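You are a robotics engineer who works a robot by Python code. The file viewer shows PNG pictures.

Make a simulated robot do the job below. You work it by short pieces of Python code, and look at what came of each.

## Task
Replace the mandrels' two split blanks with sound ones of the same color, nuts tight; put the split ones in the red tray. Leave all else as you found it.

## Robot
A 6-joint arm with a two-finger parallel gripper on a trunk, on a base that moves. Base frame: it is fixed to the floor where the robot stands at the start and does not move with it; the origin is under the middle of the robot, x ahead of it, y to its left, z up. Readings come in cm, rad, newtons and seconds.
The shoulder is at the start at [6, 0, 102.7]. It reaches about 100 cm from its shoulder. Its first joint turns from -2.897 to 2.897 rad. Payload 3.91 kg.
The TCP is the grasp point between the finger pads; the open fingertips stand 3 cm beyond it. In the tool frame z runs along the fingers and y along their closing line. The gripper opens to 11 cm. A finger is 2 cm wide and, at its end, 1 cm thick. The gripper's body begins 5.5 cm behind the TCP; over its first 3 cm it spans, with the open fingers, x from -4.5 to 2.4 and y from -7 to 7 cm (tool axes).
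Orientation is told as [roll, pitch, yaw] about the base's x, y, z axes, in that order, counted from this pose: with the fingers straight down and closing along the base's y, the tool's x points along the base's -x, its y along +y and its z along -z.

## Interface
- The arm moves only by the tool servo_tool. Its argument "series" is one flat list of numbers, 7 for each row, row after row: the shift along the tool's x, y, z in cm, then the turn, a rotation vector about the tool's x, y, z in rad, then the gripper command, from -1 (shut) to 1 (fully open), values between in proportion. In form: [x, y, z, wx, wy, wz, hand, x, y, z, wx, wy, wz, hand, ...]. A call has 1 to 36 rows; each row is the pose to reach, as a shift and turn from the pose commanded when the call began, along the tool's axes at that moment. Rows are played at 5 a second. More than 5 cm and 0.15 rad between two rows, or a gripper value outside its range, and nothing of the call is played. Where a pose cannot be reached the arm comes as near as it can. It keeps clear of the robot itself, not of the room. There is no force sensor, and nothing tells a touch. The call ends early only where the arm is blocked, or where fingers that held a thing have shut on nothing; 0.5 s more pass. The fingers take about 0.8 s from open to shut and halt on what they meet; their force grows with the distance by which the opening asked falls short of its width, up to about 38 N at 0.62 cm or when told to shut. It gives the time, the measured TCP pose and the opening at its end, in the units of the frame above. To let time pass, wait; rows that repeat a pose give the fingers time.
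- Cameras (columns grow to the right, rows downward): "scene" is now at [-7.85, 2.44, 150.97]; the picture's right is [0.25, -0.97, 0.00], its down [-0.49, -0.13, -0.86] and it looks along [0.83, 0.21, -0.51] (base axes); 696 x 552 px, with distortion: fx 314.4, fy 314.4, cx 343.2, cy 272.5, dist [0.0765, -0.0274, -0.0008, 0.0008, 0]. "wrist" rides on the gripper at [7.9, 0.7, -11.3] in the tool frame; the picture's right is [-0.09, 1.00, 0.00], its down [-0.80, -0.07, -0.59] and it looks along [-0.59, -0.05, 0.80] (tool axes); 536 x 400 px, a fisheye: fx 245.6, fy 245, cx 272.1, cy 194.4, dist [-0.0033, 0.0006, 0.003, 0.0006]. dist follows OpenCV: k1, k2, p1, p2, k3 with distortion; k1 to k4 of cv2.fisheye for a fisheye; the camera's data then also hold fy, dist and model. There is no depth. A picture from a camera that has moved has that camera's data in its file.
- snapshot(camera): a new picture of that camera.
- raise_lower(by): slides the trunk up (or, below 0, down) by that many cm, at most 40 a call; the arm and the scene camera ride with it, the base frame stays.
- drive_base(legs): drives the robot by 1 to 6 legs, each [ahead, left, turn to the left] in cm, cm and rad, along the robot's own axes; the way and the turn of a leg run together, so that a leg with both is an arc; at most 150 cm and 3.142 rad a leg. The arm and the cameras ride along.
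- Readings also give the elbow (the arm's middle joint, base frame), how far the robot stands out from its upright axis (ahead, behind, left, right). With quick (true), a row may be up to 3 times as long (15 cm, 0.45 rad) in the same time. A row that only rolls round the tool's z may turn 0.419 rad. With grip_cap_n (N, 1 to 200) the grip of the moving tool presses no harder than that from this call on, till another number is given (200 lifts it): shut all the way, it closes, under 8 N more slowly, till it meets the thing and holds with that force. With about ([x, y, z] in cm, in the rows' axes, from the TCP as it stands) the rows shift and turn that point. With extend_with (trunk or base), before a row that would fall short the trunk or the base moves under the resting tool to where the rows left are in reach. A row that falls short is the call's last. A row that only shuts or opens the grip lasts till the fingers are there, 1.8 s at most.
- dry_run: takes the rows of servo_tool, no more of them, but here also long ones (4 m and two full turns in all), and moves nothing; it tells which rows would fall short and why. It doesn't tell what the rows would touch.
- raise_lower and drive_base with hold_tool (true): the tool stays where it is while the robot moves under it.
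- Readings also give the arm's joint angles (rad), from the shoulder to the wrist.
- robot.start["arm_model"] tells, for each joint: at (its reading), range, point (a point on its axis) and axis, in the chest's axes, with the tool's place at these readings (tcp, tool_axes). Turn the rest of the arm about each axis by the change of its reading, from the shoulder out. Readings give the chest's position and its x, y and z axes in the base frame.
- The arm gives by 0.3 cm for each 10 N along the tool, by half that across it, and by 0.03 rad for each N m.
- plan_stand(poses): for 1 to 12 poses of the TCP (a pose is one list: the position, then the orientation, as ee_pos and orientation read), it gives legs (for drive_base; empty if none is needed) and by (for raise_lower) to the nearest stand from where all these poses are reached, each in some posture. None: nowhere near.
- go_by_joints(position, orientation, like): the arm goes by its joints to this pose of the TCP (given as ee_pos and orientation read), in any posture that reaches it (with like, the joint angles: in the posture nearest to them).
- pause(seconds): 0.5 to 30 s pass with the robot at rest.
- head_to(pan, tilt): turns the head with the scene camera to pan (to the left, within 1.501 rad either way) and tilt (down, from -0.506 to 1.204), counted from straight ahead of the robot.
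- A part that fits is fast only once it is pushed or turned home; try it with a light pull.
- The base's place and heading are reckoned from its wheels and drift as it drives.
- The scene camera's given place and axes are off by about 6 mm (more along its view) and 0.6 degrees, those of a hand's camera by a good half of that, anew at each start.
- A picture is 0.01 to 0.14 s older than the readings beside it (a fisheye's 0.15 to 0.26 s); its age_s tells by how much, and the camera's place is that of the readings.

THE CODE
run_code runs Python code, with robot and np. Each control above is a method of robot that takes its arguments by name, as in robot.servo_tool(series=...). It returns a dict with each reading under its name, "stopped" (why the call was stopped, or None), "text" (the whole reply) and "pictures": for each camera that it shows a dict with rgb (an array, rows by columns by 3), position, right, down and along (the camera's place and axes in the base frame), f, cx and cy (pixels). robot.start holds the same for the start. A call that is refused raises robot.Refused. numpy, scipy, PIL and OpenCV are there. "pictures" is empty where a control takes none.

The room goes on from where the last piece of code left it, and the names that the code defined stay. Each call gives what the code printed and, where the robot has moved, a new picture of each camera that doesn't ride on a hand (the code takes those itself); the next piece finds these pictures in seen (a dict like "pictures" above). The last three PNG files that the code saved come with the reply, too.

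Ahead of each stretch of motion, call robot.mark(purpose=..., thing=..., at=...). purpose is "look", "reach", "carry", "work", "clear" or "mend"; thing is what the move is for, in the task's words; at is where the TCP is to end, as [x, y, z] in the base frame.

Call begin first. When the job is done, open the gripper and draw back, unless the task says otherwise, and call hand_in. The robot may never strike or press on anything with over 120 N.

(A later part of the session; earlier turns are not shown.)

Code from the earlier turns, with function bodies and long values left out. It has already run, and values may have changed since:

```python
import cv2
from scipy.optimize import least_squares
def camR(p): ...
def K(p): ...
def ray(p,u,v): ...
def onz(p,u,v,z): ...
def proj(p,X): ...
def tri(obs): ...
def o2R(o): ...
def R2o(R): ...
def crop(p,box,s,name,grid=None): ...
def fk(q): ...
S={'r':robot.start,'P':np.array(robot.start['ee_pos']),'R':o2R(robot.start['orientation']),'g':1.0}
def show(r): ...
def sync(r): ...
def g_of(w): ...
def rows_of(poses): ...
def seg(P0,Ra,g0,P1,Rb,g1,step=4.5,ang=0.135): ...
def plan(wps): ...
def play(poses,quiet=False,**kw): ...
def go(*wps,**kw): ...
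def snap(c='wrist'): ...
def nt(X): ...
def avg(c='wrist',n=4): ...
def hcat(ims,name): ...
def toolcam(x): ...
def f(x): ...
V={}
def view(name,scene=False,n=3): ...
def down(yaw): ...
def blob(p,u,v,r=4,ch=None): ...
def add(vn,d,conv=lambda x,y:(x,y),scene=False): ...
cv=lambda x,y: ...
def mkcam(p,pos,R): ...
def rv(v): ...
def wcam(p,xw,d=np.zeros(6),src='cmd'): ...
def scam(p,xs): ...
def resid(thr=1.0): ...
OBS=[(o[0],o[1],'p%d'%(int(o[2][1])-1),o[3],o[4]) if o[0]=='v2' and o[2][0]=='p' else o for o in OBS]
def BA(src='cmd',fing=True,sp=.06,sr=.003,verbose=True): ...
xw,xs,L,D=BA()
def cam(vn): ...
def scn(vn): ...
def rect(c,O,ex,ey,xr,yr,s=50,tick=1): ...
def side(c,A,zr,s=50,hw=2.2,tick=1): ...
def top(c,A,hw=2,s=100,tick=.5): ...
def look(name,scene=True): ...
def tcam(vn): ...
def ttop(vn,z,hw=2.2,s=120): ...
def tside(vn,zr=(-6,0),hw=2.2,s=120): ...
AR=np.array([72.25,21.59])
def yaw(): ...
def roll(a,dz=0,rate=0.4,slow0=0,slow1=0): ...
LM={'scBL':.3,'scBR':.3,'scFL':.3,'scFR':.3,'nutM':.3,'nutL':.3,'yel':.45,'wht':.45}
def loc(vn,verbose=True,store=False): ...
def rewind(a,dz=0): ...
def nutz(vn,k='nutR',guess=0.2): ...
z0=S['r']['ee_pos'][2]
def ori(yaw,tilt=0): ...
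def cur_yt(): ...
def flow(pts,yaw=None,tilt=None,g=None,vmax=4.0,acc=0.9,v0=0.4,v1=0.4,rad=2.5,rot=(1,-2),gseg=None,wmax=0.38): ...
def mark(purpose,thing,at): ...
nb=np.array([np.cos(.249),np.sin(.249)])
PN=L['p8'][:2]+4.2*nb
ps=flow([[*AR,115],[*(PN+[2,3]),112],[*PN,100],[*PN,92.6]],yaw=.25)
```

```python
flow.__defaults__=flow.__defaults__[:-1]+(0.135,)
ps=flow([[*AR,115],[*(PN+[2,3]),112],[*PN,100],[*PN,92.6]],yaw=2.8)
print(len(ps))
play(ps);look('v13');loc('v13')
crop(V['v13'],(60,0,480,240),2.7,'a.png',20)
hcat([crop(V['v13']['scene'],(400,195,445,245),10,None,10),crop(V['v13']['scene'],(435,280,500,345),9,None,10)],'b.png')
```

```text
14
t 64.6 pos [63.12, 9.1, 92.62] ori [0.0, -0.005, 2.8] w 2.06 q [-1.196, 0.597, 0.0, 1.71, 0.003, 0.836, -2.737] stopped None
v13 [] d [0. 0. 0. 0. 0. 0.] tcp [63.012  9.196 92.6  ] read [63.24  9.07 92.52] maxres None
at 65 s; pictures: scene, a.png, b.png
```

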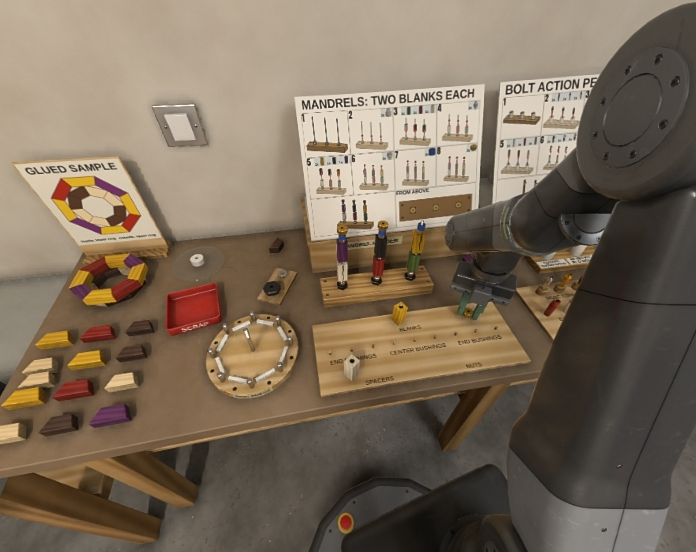

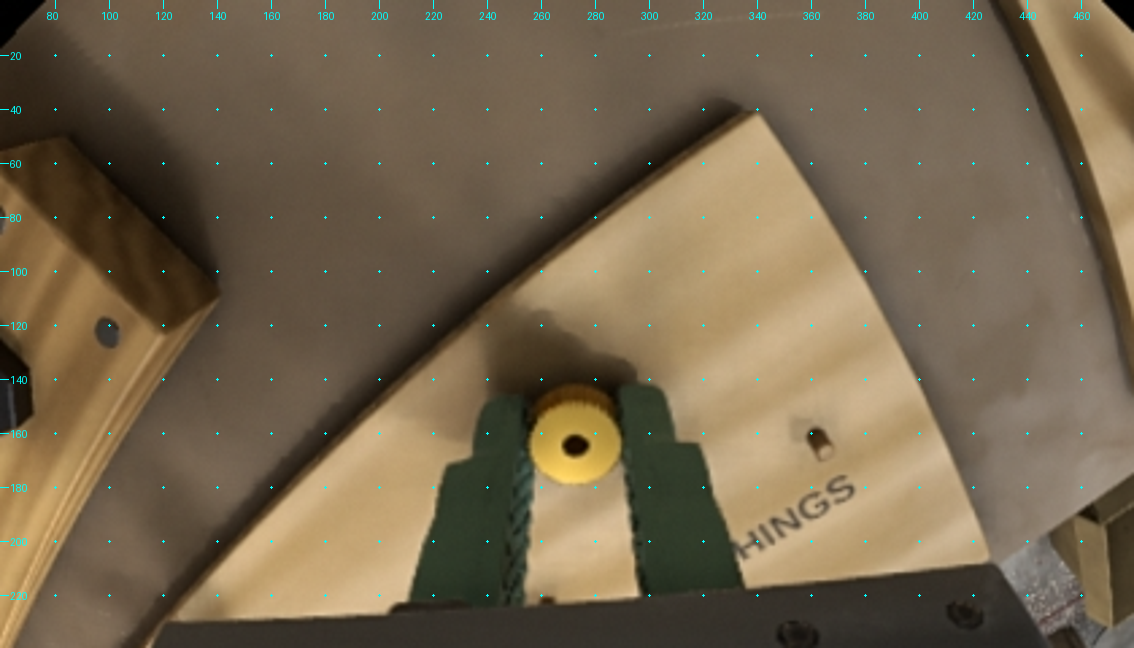

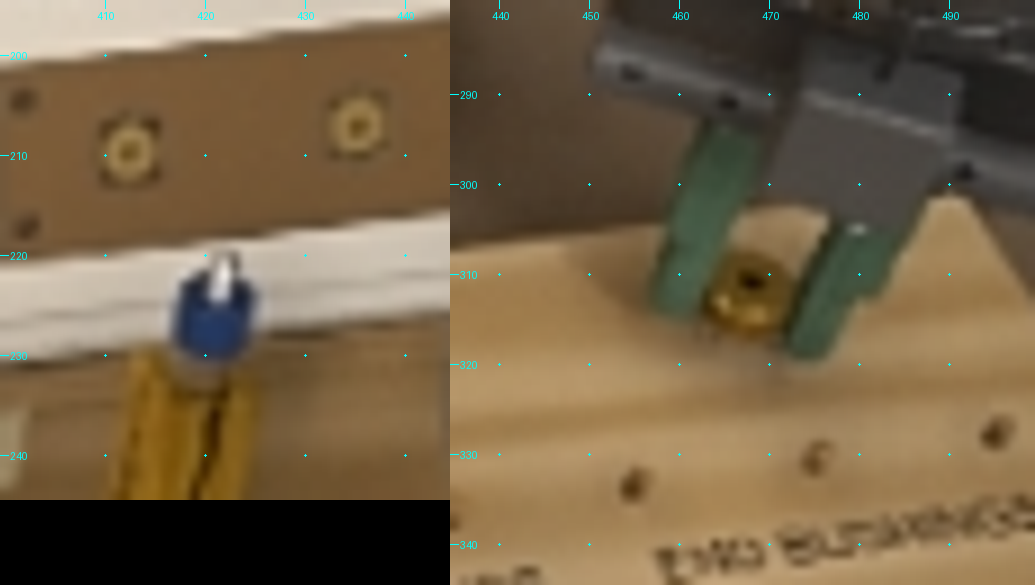

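```python
c=cam('v13')
for k,uv in dict(bBR=(340.2,41),bFR=(425.8,205.8),scFR=(99.1,122.5)).items(): print(k,proj(c,L[k]),uv,onz(c,*uv,L[k][2])-L[k])
print(tri([(c,*blob(c,272,164,7)),(scn('v13'),*blob(scn('v13'),468,310.5,2.6))]))
hcat([side(c,L['p9'],(87.5,91),150,1.2,.5),side(scn('v13'),AR,(104,110),100,1.5,.5),side(scn('v13'),PN,(88,92),100,2.5,.5)],'a.png')
crop(c,(0,0,536,400),2,'b.png')
```

```text
bBR [338.452  37.536] (340.2, 41) [-0.231 -0.021  0.   ]
bFR [426.597 203.479] (425.8, 205.8) [-0.255  0.089  0.   ]
scFR [ 97.268 119.435] (99.1, 122.5) [-0.234  0.017  0.   ]
(array([63.099,  9.205, 90.62 ]), [array([-0.7, -0. ]), array([0.2, 0.1])])
tan elev at (87.5, 91) [np.float64(1.6), np.float64(1.24)]
tan elev at (104, 110) [np.float64(0.8), np.float64(0.69)]
tan elev at (88, 92) [np.float64(1.18), np.float64(1.1)]
at 65 s; pictures: a.png, b.png
```

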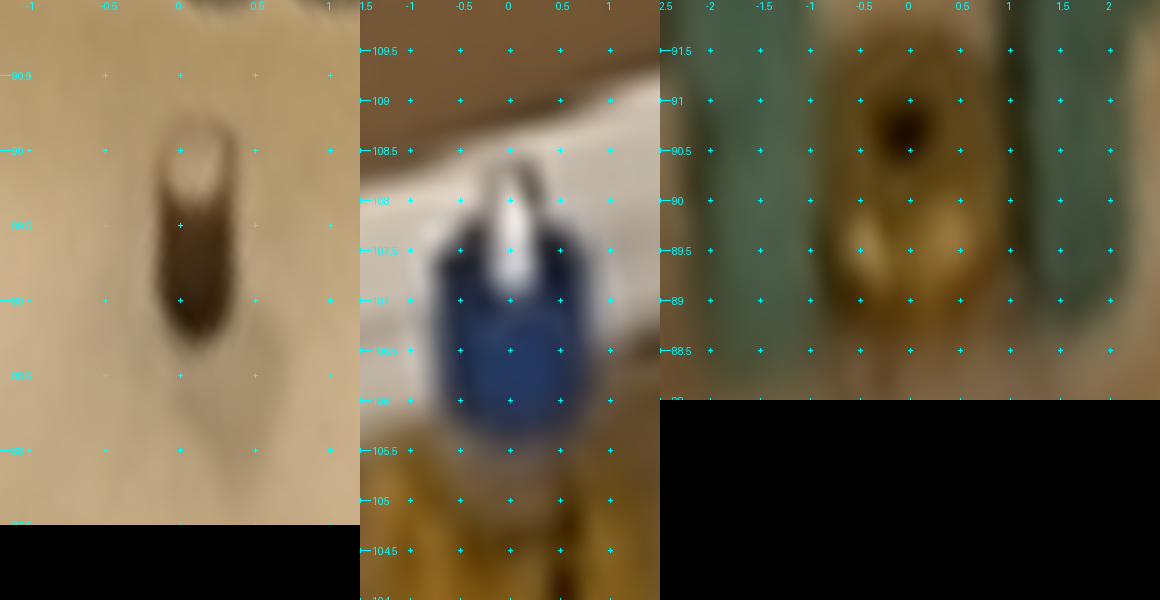

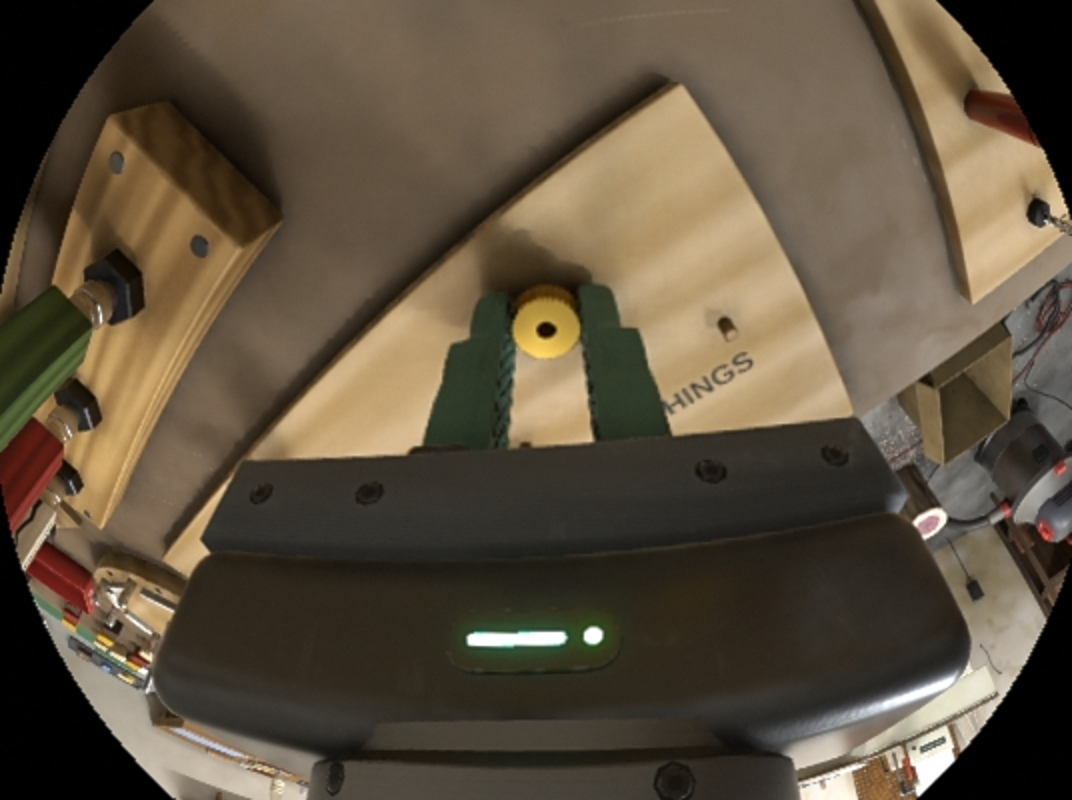

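```python
OBS.extend([('v13',False,'bBR',np.array([340.2,41]),.7),('v13',False,'bFR',np.array([425.8,205.8]),.7),('v13',False,'scFR',blob(V['v13'],99.1,122.5,8),.35)])
go(dict(p=[*PN,91.85],step=.3));look('v14')
c=cam('v14');print(blob(V['v13'],272,164,7),blob(c,272,164,7),blob(V['v12'],272,164,7))
print(blob(V['v13'],99.1,122.5,8)-proj(cam('v13'),L['scFR']),blob(c,*(proj(c,L['scFR'])+[2,3]),8)-proj(c,L['scFR']))
hcat([side(scn('v13'),PN,(87,92),100,2.5,.5),side(scn('v14'),PN,(87,92),100,2.5,.5),crop(c,(235,110,310,190),6,None,10)],'a.png')
```

```text
t 65.8 pos [63.19, 9.21, 92.27] ori [-0.002, -0.003, 2.8] w 2.06 q [-1.196, 0.607, 0.0, 1.709, 0.003, 0.827, -2.738] stopped None
[272.7   164.528] [272.645 164.531] [272.575 164.531]
[1.937 3.289] [ 6.596 -0.414]
tan elev at (87, 92) [np.float64(1.2), np.float64(1.1)]
tan elev at (87, 92) [np.float64(1.19), np.float64(1.1)]
at 66 s; pictures: scene, a.png
```

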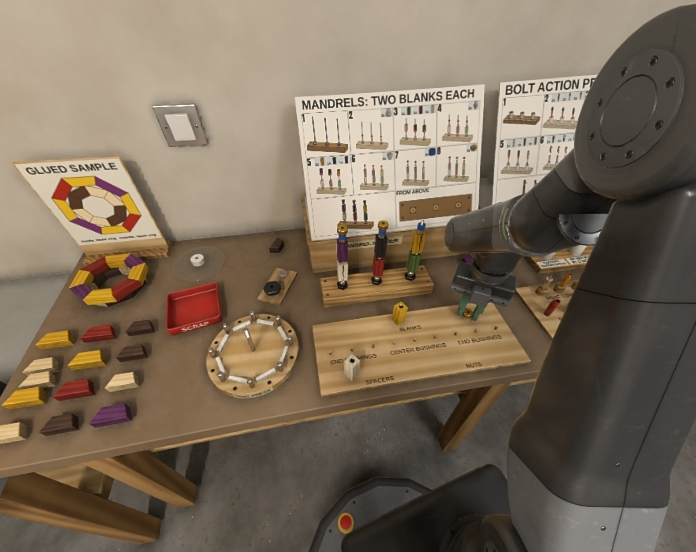

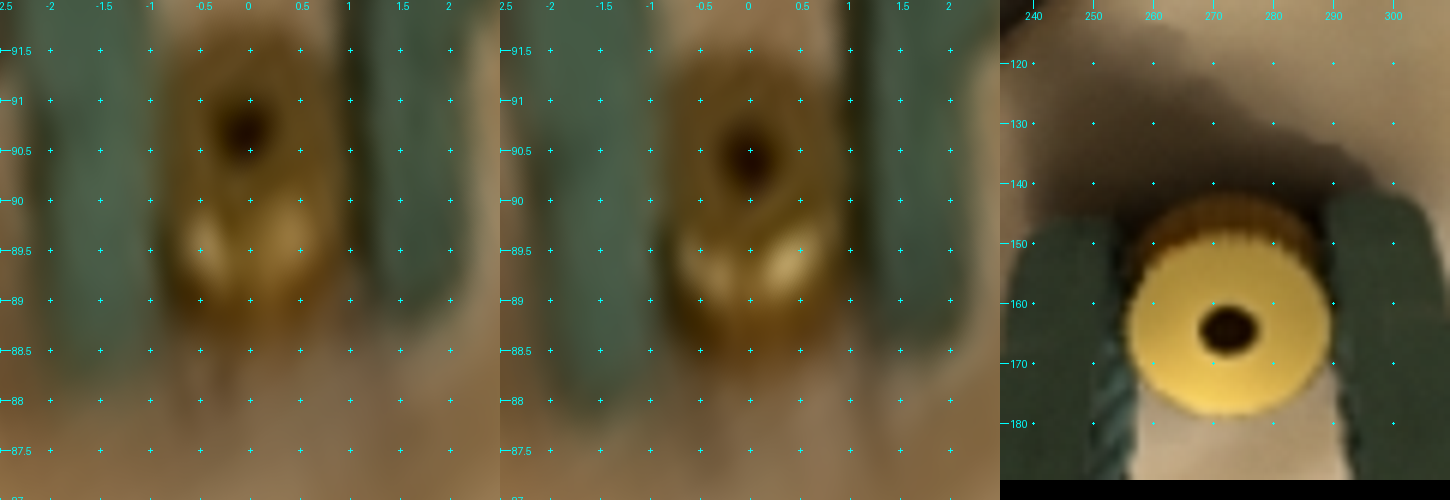

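```python
mark('clear','nut of the right mandrel',[*PN,97])
go(dict(p=[*PN,92.25]),dict(g=g_of(3.6)));look('v15')
print(blob(V['v15'],272,164,7))
mark('reach','spacer of the right mandrel',[*AR,109.35])
play(flow([[*PN,100],[*(PN+[2,3]),112],[*AR,115],[*AR,109.35]],g=g_of(3.2)));look('v16');loc('v16')
hcat([ttop('v16',2.0,1.8),crop(V['v16'],(225,90,320,200),5,None,10),crop(V['v16']['scene'],(400,195,445,245),9,None,10)],'a.png')
hcat([side(scn('v16'),PN,(87,92),100,2.5,.5),crop(V['v15'],(235,110,310,190),6,None,10)],'b.png')
```

```text
t 67.2 pos [63.13, 9.17, 92.24] ori [-0.004, 0.003, 2.799] w 3.56 q [-1.196, 0.602, 0.0, 1.717, 0.003, 0.815, -2.737] stopped None
[272.313 164.581]
t 71.1 pos [72.21, 21.58, 109.44] ori [0.0, -0.001, 2.8] w 3.26 q [-1.417, 0.562, 0.0, 1.201, 0.002, 1.379, -2.513] stopped None
v16 ['scBL', 'scBR', 'scFR', 'yel'] d [-0.003  0.002 -0.001 -0.02  -0.086  0.18 ] tcp [ 72.23   21.504 109.53 ] read [ 72.22  21.58 109.45] maxres 0.15
tan elev at (87, 92) [np.float64(1.19), np.float64(1.1)]
at 72 s; pictures: scene, a.png, b.png
```

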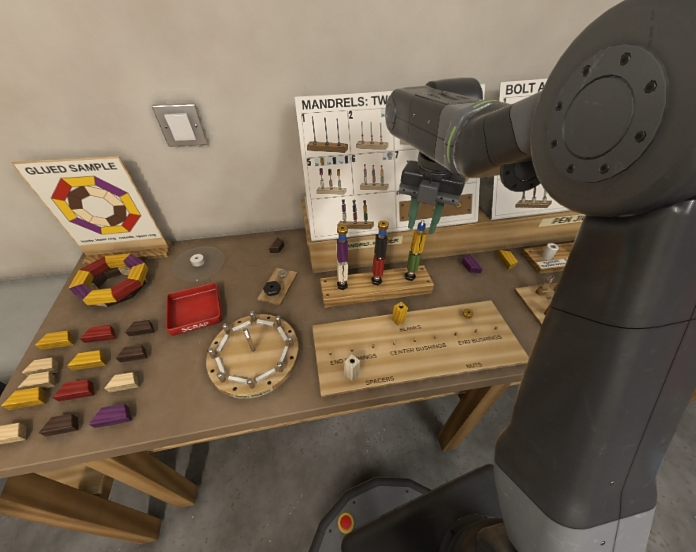

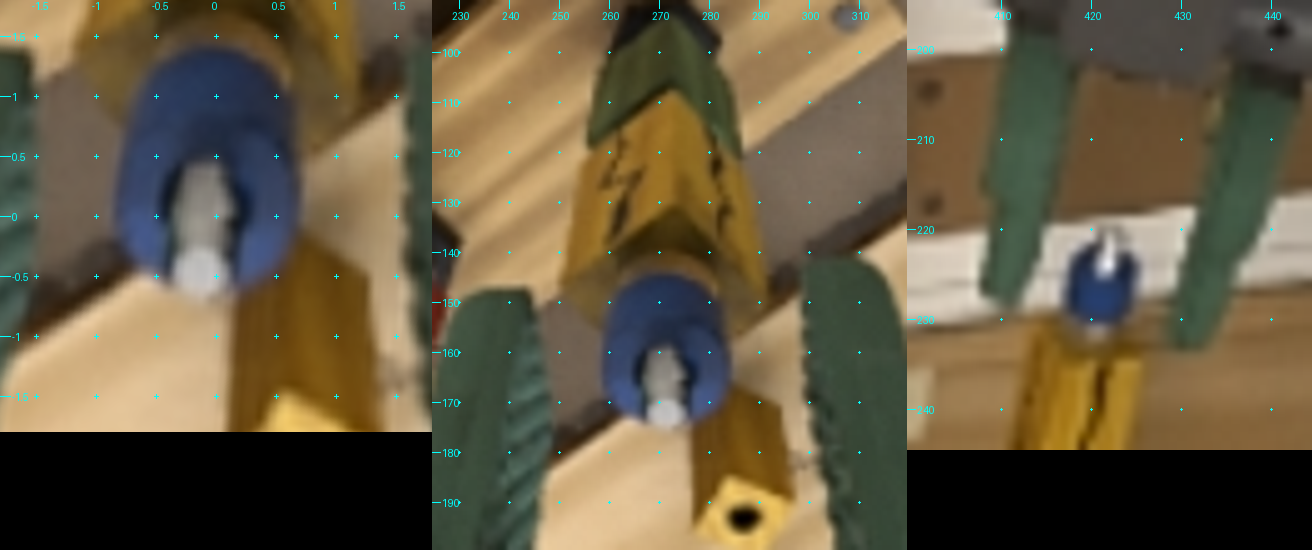

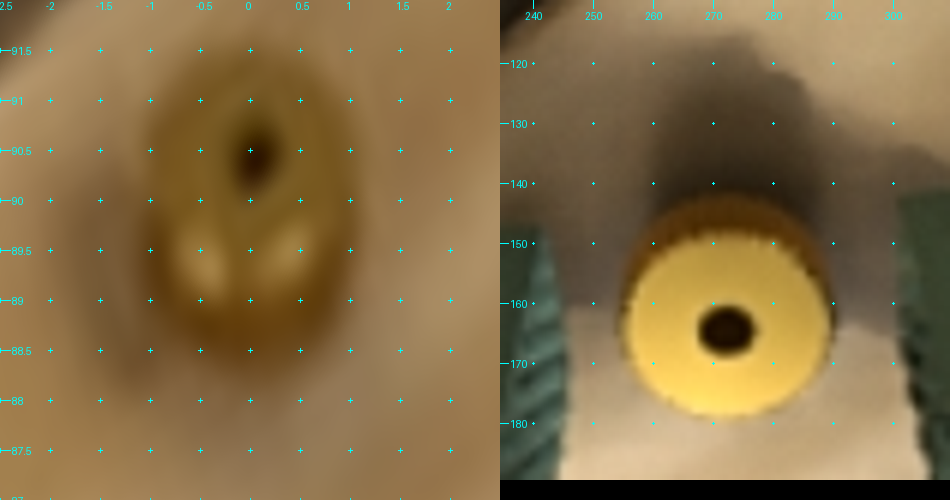

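```python
go(dict(p=[AR[0]+.02,AR[1]+.05,109.3]),dict(g=-1),grip_cap_n=20);look('v17');loc('v17')
PS=L['p7'][:2]+4.2*nb
mark('carry','spacer of the right mandrel',[*PS,92.1])
play(flow([[AR[0]+.02,AR[1]+.05,114.5],[*(PS+[2,1.5]),112.5],[*PS,100],[*PS,92.1]],v1=.2,rad=2));look('v18');loc('v18')
hcat([ttop('v17',2.1,1.8),ttop('v18',2.1,1.8),side(scn('v18'),PS,(87,92),100,2.5,.5)],'a.png')
crop(V['v18'],(60,0,480,240),2.7,'b.png',20)
```

```text
t 73.1 pos [72.31, 21.58, 109.33] ori [0.002, 0.002, 2.8] w 1.48 q [-1.419, 0.564, 0.0, 1.203, -0.002, 1.375, -2.512] stopped None
v17 ['scBL', 'scBR', 'scFR'] d [-0.001 -0.    -0.002  0.026 -0.161  0.032] tcp [ 72.296  21.479 109.332] read [ 72.31  21.58 109.34] maxres 0.2
t 76.9 pos [61.93, 13.7, 92.07] ori [0.002, 0.002, 2.8] w 1.48 q [-1.306, 0.586, 0.0, 1.756, -0.002, 0.796, -2.623] stopped None
v18 ['scBR', 'scFR'] d [-0.     0.001 -0.006  0.117 -0.027  0.046] tcp [62.037 13.647 92.146] read [61.94 13.71 92.08] maxres 0.06
tan elev at (87, 92) [np.float64(1.27), np.float64(1.17)]
at 77 s; pictures: scene, a.png, b.png
```

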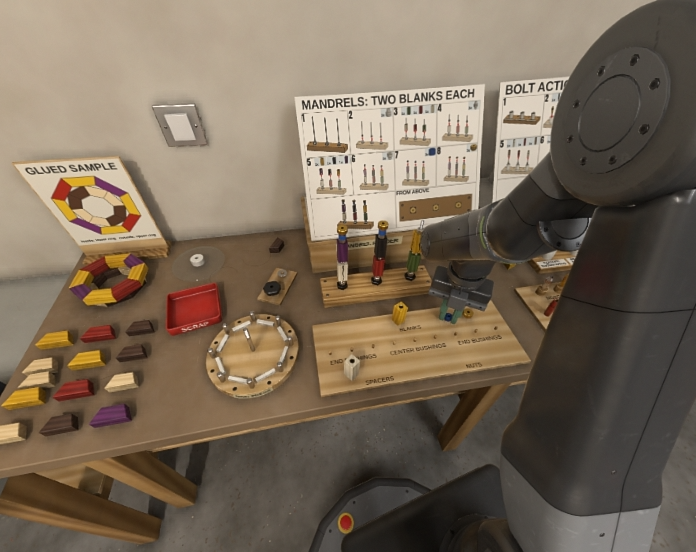

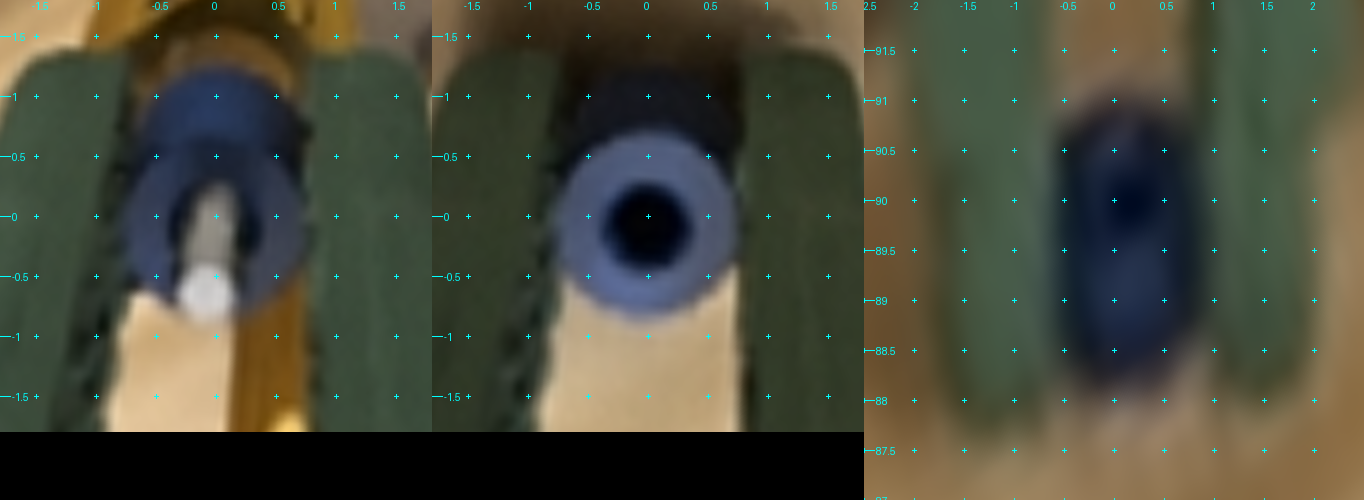

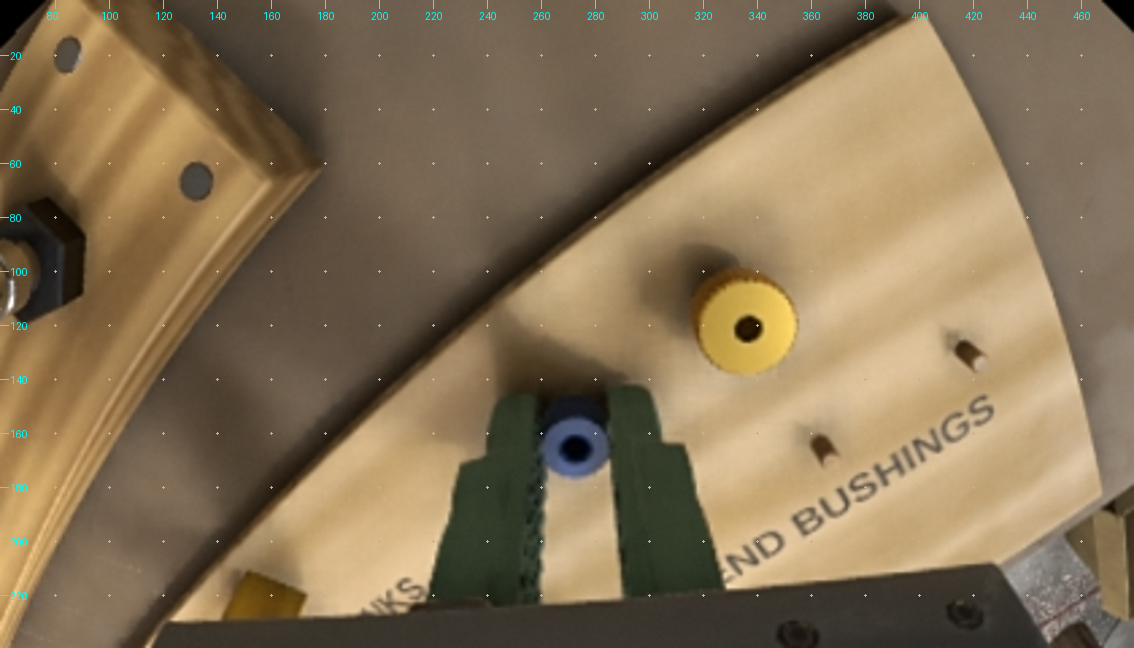

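```python
go(dict(p=[*PS,91.98]));
mark('clear','spacer of the right mandrel',[*PS,97])
go(dict(g=g_of(3.0)));look('v19')
AR=np.array([72.25,21.62])
mark('reach','end bushing of the right mandrel',[*AR,108.35])
play(flow([[*PS,100],[*(PS+[2,1.5]),112.5],[*AR,114.5],[*AR,108.35]],v1=.25));look('v20');loc('v20')
hcat([ttop('v20',2.3,1.8),crop(V['v20'],(225,90,320,200),5,None,10),crop(V['v20']['scene'],(400,195,445,245),9,None,10)],'a.png')
hcat([ttop('v19',2.1,1.8),side(scn('v20'),PS,(87,92),100,2.5,.5),side(scn('v20'),AR,(104,110),100,2.5,.5)],'b.png')
```

```text
t 77.9 pos [61.93, 13.74, 92.04] ori [0.002, 0.002, 2.8] w 1.48 q [-1.306, 0.588, 0.0, 1.756, -0.002, 0.796, -2.623] stopped None
t 78.7 pos [61.99, 13.63, 91.94] ori [0.002, 0.002, 2.8] w 2.97 q [-1.306, 0.59, 0.0, 1.754, -0.002, 0.798, -2.625] stopped None
t 82.5 pos [72.36, 21.52, 108.4] ori [0.002, 0.002, 2.8] w 3.0 q [-1.419, 0.571, 0.0, 1.216, -0.002, 1.351, -2.512] stopped None
v20 ['scBL', 'scBR', 'scFR', 'yel'] d [-0.003  0.001 -0.002  0.085 -0.114  0.115] tcp [ 72.335  21.506 108.465] read [ 72.35  21.52 108.4 ] maxres 0.31
tan elev at (87, 92) [np.float64(1.27), np.float64(1.17)]
tan elev at (104, 110) [np.float64(0.8), np.float64(0.69)]
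at 83 s; pictures: scene, a.png, b.png
```

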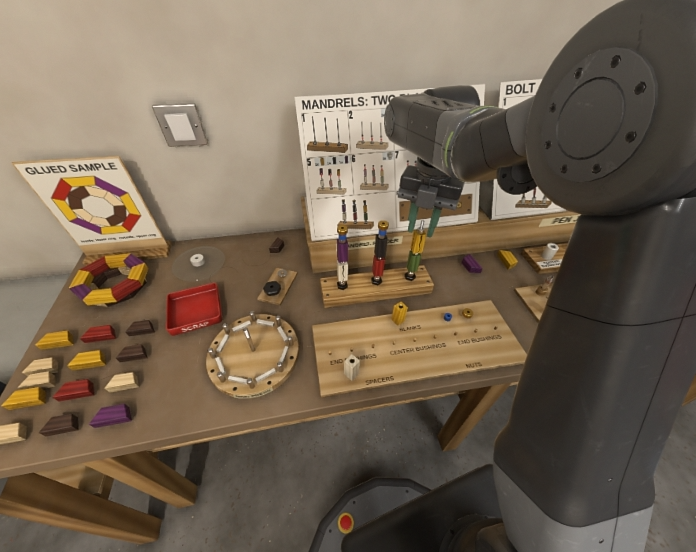

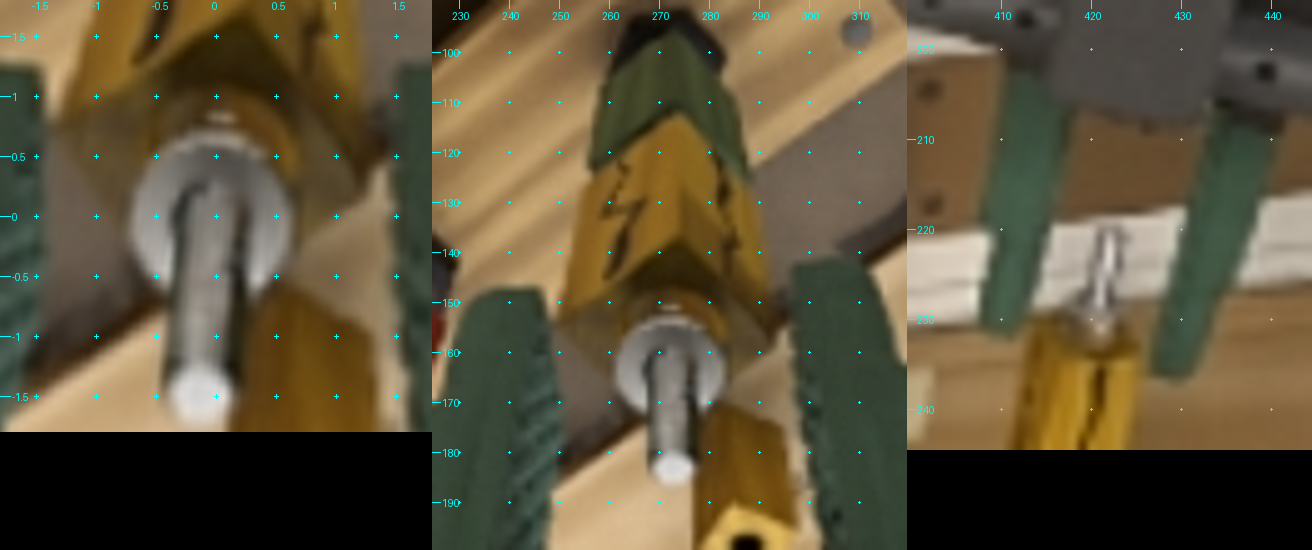

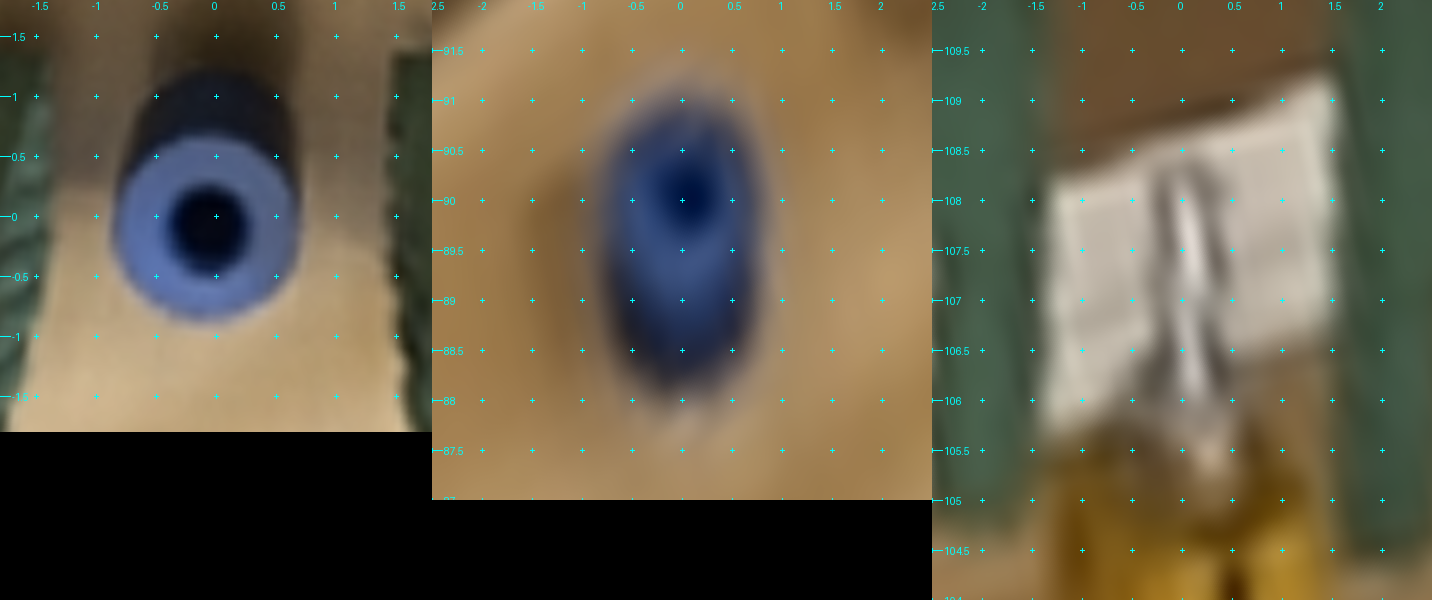

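```python
go(dict(g=-1));look('v21');loc('v21')
mark('carry','end bushing of the right mandrel',[*L['p8'][:2],92.7])
play(flow([[*AR,113.2]],v0=.2,acc=.4));look('v22');loc('v22')
hcat([ttop('v21',2.3,1.8),ttop('v22',2.3,1.8),side(scn('v22'),AR,(106,112),100,2.5,.5)],'a.png')
c=cam('v18')
hcat([top(c,np.r_[L[k][:2],89.75],1.2,150,.25) for k in('p8','p9')]+[crop(V['v22'],(225,90,320,200),5,None,10)],'b.png')
```

```text
t 84.5 pos [72.33, 21.52, 108.41] ori [0.0, 0.0, 2.8] w 1.33 q [-1.417, 0.571, 0.0, 1.216, 0.0, 1.353, -2.513] stopped None
v21 ['scBL', 'scBR', 'scFR'] d [-0.001 -0.    -0.002  0.033 -0.118  0.071] tcp [ 72.283  21.502 108.421] read [ 72.33  21.51 108.41] maxres 0.14
t 86.8 pos [72.31, 21.58, 113.25] ori [0.002, 0.0, 2.8] w 1.33 q [-1.419, 0.538, 0.0, 1.131, -0.002, 1.473, -2.513] stopped None
v22 ['scBL', 'scBR', 'scFR', 'nutM'] d [-0.002  0.001  0.    -0.003 -0.126  0.046] tcp [ 72.247  21.494 113.246] read [ 72.31  21.59 113.22] maxres 0.07
tan elev at (106, 112) [np.float64(0.76), np.float64(0.65)]
at 87 s; pictures: scene, a.png, b.png
```

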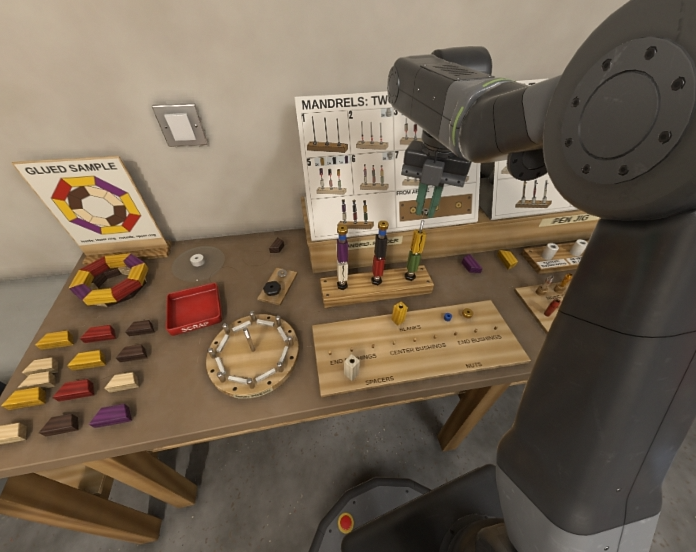

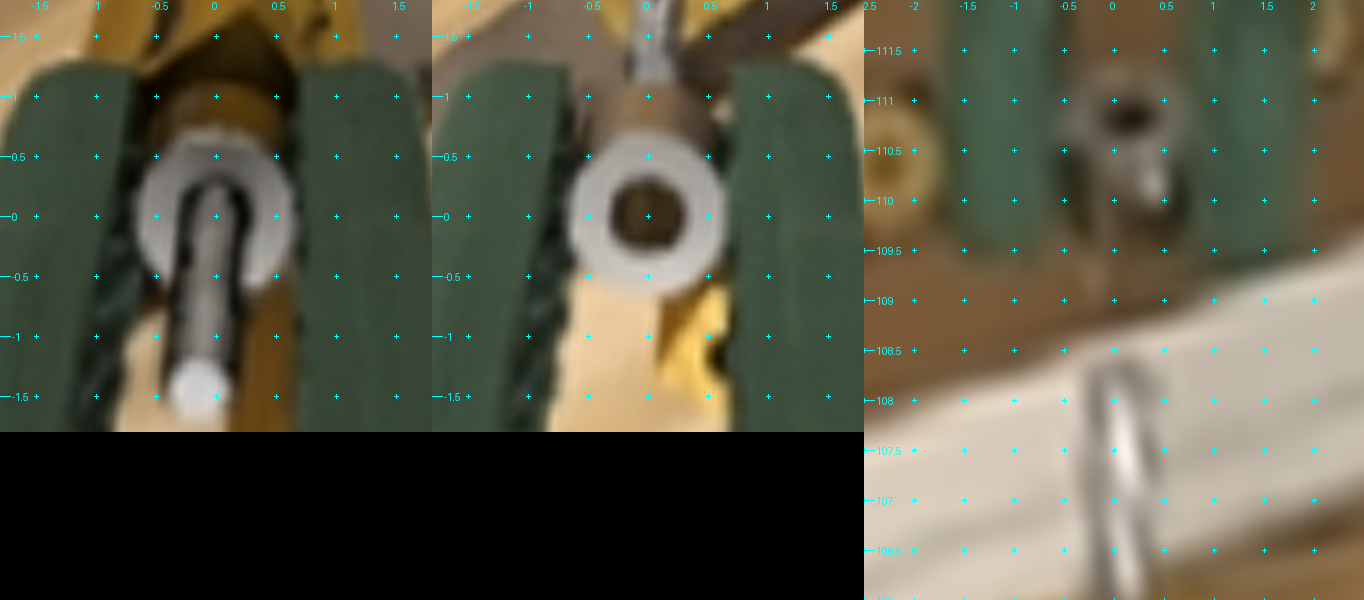

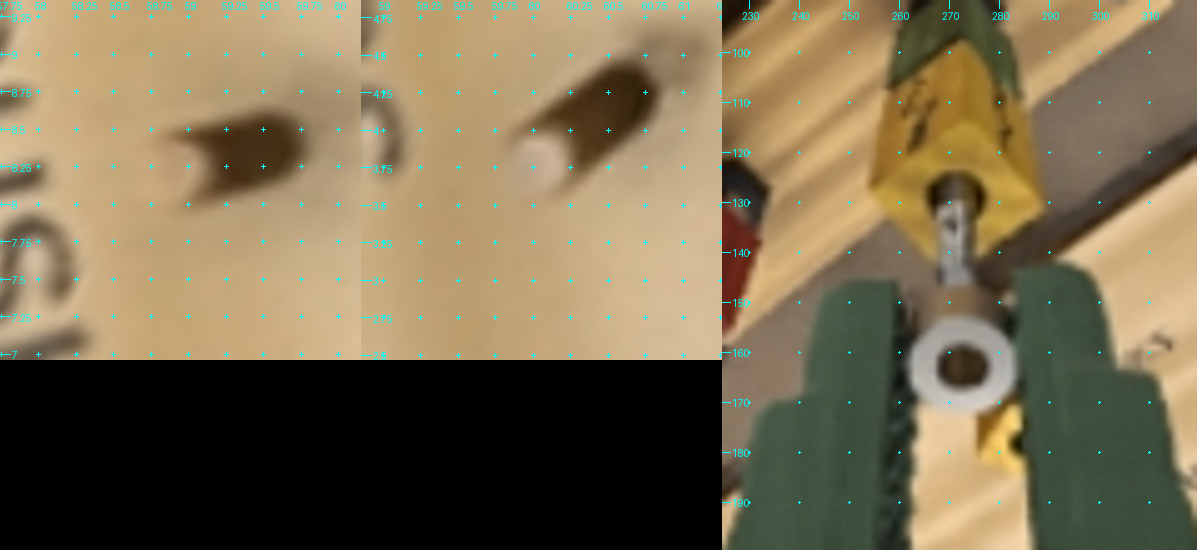

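```python
SC0=scam(V['v0']['scene'],xs)
G0=cv2.cvtColor(SC0['rgb'],cv2.COLOR_RGB2GRAY).astype(np.float32)
def scn(vn):
    p=V[vn]['scene'];g=cv2.cvtColor(p['rgb'],cv2.COLOR_RGB2GRAY).astype(np.float32);ob=[]
    for (u,v,h) in [(180,122,22),(250,355,28),(195,310,22),(275,285,16),(400,378,12),(378,380,12),(474,365,12),(330,135,20),(325,290,8),(570,300,22)]:
        W=np.array([[1,0,u-h],[0,1,v-h]],np.float32)
        try: cc,W=cv2.findTransformECC(G0[v-h:v+h,u-h:u+h].copy(),g,W,cv2.MOTION_TRANSLATION,(3,50,1e-5),None,1)
        except cv2.error: continue
        if cc>.97: ob.append((SC0['position']+70*ray(SC0,u,v),W[:,2]+h))
    f=lambda x:np.r_[np.ravel([proj(scam(SC0,np.r_[x,0,0,0]),X)-uv for X,uv in ob])/.1,x/.003]
    x=least_squares(f,np.zeros(3),loss='soft_l1').x
    c=scam(SC0,np.r_[x,0,0,0]);c['rgb']=p['rgb'];return c
PB=np.array([58.88,8.27])
play(flow([[*(PB+[2,2]),111],[*PB,101],[*PB,95.3]],v1=.25));look('v23');loc('v23')
c=cam('v23')
hcat([ttop('v23',2.4,1.8),ttop('v23',5.6,1.8),side(scn('v23'),PB,(88,94),100,2.5,.5)],'a.png')
crop(V['v23'],(60,0,480,240),2.7,'b.png',20)
```

```text
t 90.3 pos [58.96, 8.21, 95.48] ori [0.002, 0.0, 2.8] w 1.33 q [-1.18, 0.476, 0.0, 1.81, -0.002, 0.855, -2.751] stopped None
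v23 ['scFR'] d [-0.    -0.    -0.001  0.118 -0.063 -0.011] tcp [58.998  8.207 95.289] read [58.86  8.13 95.24] maxres 0.01
tan elev at (88, 94) [np.float64(1.25), np.float64(1.12)]
at 91 s; pictures: scene, a.png, b.png
```

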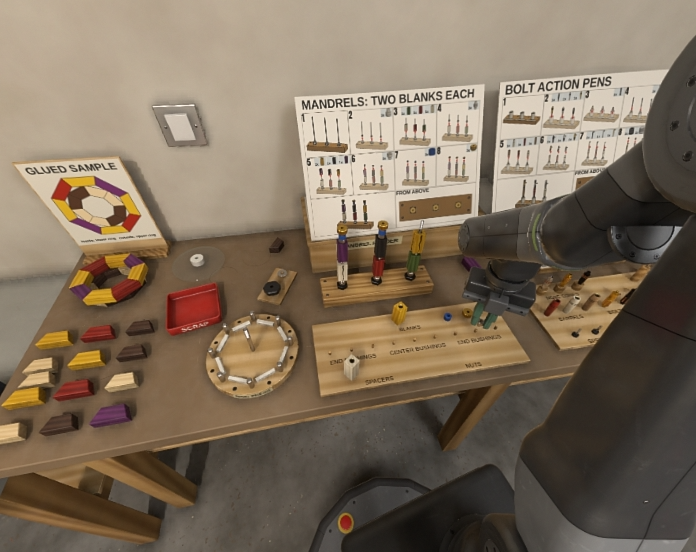

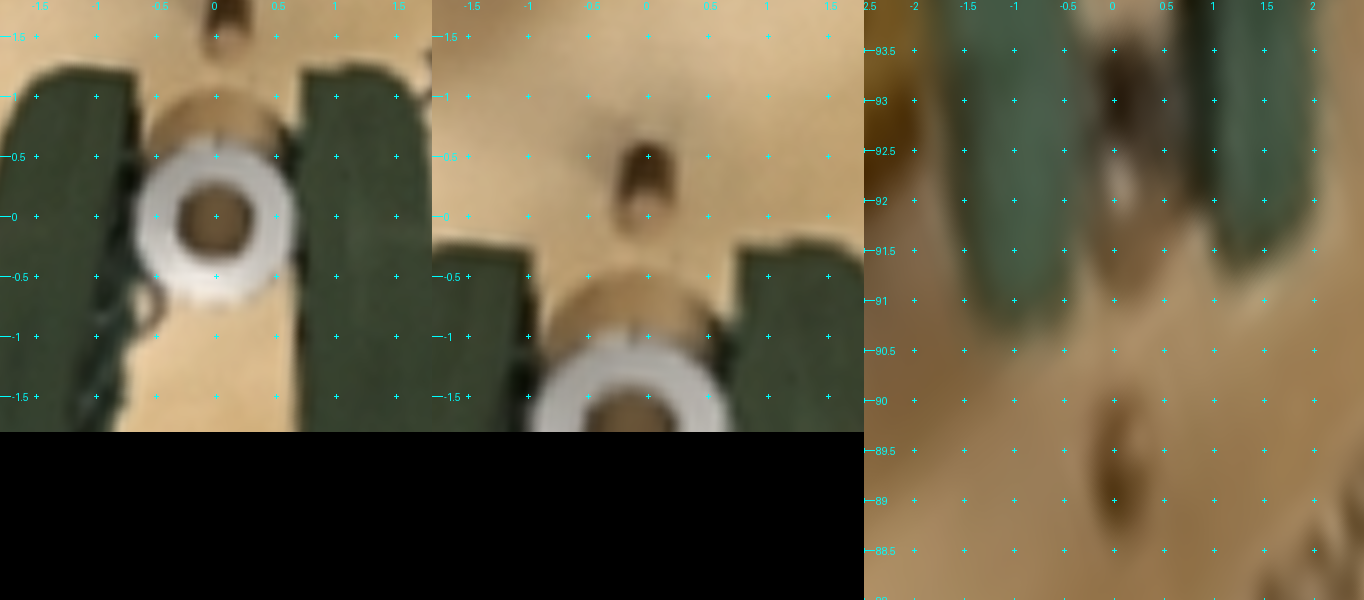

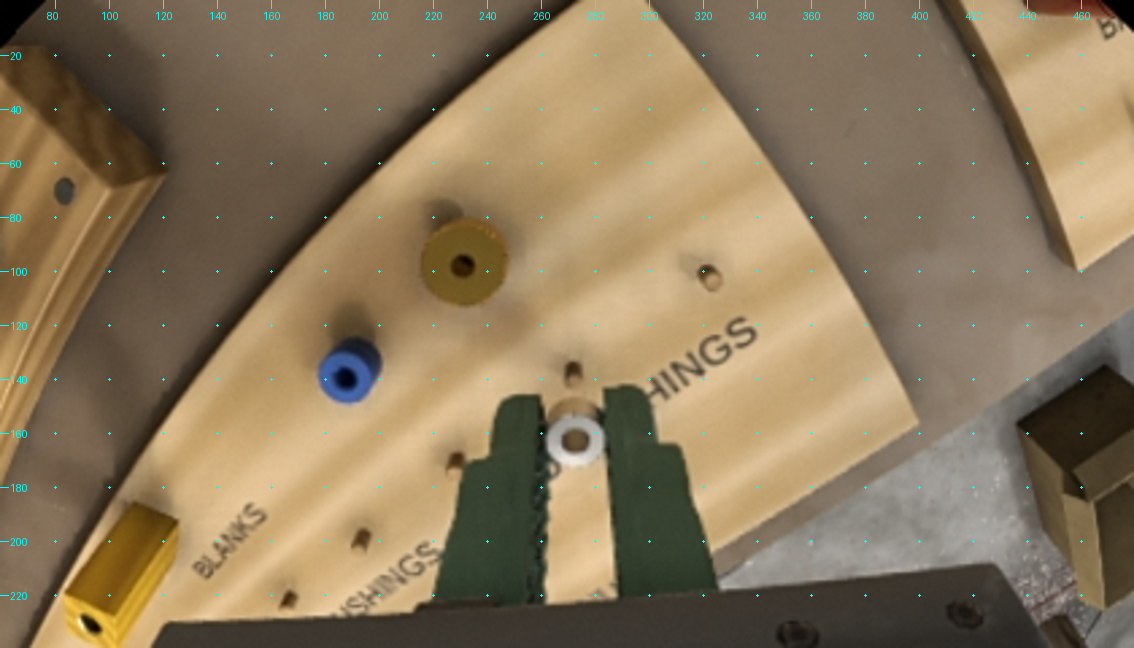

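```python
def newlm(k,vn,uv,z,rad,r):
    c=cam(vn);u=blob(c,*uv,r);L[k]=onz(c,*u,z);LM[k]=rad;print(k,L[k])
newlm('Pnut','v23',cv(463,265),90.28,.3,7);newlm('Psp','v23',cv(346,378),90.08,.35,6)
print(onz(cam('v18'),*blob(V['v18'],*cv(748,328),8),90.28))
def loc(vn,verbose=True,store=False,tol=4.5):
    p=V[vn];d=np.zeros(6);ob=[]
    d0=np.r_[0,0,0,p['Pm']-p['P']+[0,-.05,.07]]
    c=wcam(p,xw,d0);g=p['rgb'].astype(float)
    for k,rad in LM.items():
        uv=proj(c,L[k]);dist=np.linalg.norm(L[k]-c['position']);rp=rad/dist*245
        if not(12<uv[0]<524 and 12<uv[1]<388): continue
        if uv[1]>243-uv[0]*.075 and 70<uv[0]<490: continue
        try: u2=blob(p,*uv,rp*1.25+1.7)
        except Exception: continue
        if np.linalg.norm(u2-uv)>tol: continue
        an=np.linspace(0,6.28,12,endpoint=False);ring=g[np.round(u2[1]+(rp*1.2+1.5)*np.sin(an)).astype(int),np.round(u2[0]+(rp*1.2+1.5)*np.cos(an)).astype(int)]
        cen=g[int(round(u2[1])),int(round(u2[0]))]
        if ((ring[:,0]+6<ring[:,1])&(ring[:,2]<ring[:,1])).sum()>0 or cen.mean()>.8*np.percentile(ring.mean(1),10): continue
        ob.append((k,u2))
    def f(d):
        c=wcam(p,xw,d)
        return np.r_[np.ravel([(proj(c,L[k])-uv)/.2 for k,uv in ob]),d[:3]/.004,(d[3:]-d0[3:])/.1]
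    s=least_squares(f,d0,loss='soft_l1')
    if len(ob)>2 and np.abs(s.fun[:-6]).max()>4:
        ob.pop(int(np.argmax(np.abs(s.fun[:-6])))//2);s=least_squares(f,d0,loss='soft_l1')
    D[vn]=s.x
    if store: OBS.extend([(vn,False,k,uv,.3) for k,uv in ob])
    if verbose: print(vn,[k for k,_ in ob],'d',s.x,'tcp',p['P']+s.x[3:],'read',p['Pm'],'maxres',np.round(np.abs(s.fun[:-6]).max()*.2,2) if ob else None)
    return s.x
PB2=PB+[.08,.04]
go(dict(p=[*PB2,94.1],step=.6),dict(p=[*PB2,93.15],step=.3));look('v24');loc('v23');loc('v24')
hcat([ttop('v24',2.4,1.8),side(scn('v24'),PB,(88,94),100,2.5,.5)],'a.png')
```

```text
Pnut [63.265  9.201 90.28 ]
Psp [62.035 13.646 90.08 ]
[63.195  9.21  90.28 ]
t 92.4 pos [59.08, 8.29, 93.6] ori [0.004, 0.002, 2.802] w 1.33 q [-1.183, 0.517, 0.0, 1.82, -0.003, 0.803, -2.747] stopped None
v23 ['scFR', 'Pnut', 'Psp'] d [ 0.    -0.    -0.001  0.119 -0.068 -0.009] tcp [58.999  8.202 95.291] read [58.86  8.13 95.24] maxres 0.03
v24 ['scFR', 'Pnut', 'Psp'] d [-0.    -0.001 -0.     0.246 -0.029  0.47 ] tcp [59.206  8.281 93.62 ] read [59.09  8.28 93.58] maxres 0.08
tan elev at (88, 94) [np.float64(1.25), np.float64(1.12)]
at 93 s; pictures: scene, a.png
```

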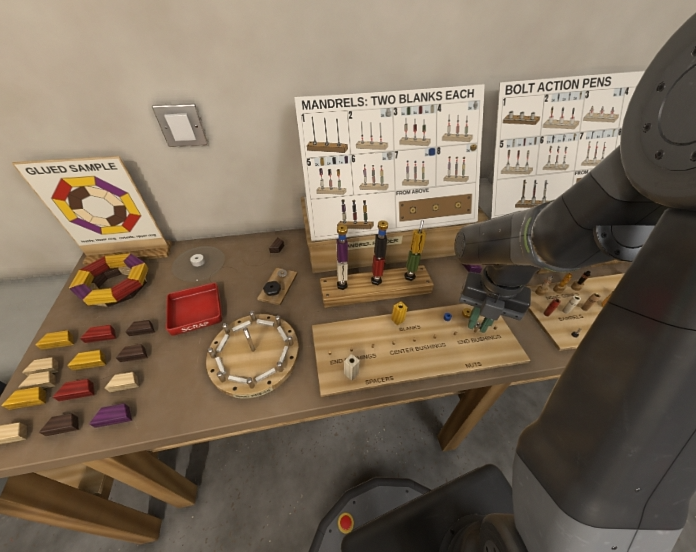

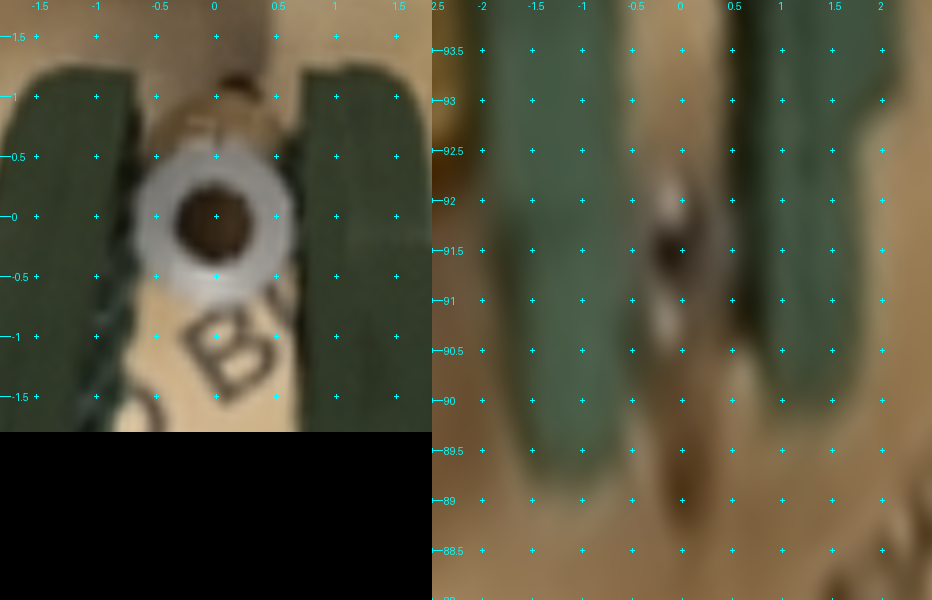

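```python
PB3=PB2+[-.12,-.07]
go(dict(p=[*PB2,93.5]),dict(p=[*PB3,93.5]),dict(p=[*PB3,93.3]));look('v25');loc('v25')
hcat([ttop('v25',2.4,1.8),side(scn('v25'),PB,(88,94),100,2.5,.5)],'a.png')
```

```text
t 93.7 pos [59.02, 8.24, 93.18] ori [0.0, 0.0, 2.8] w 1.32 q [-1.18, 0.518, 0.0, 1.827, 0.0, 0.794, -2.751] stopped None
v25 ['scFR', 'Pnut', 'Psp'] d [ 0.001 -0.    -0.001  0.189 -0.05   0.021] tcp [59.029  8.19  93.321] read [59.02  8.24 93.18] maxres 0.03
tan elev at (88, 94) [np.float64(1.25), np.float64(1.12)]
at 94 s; pictures: scene, a.png
```

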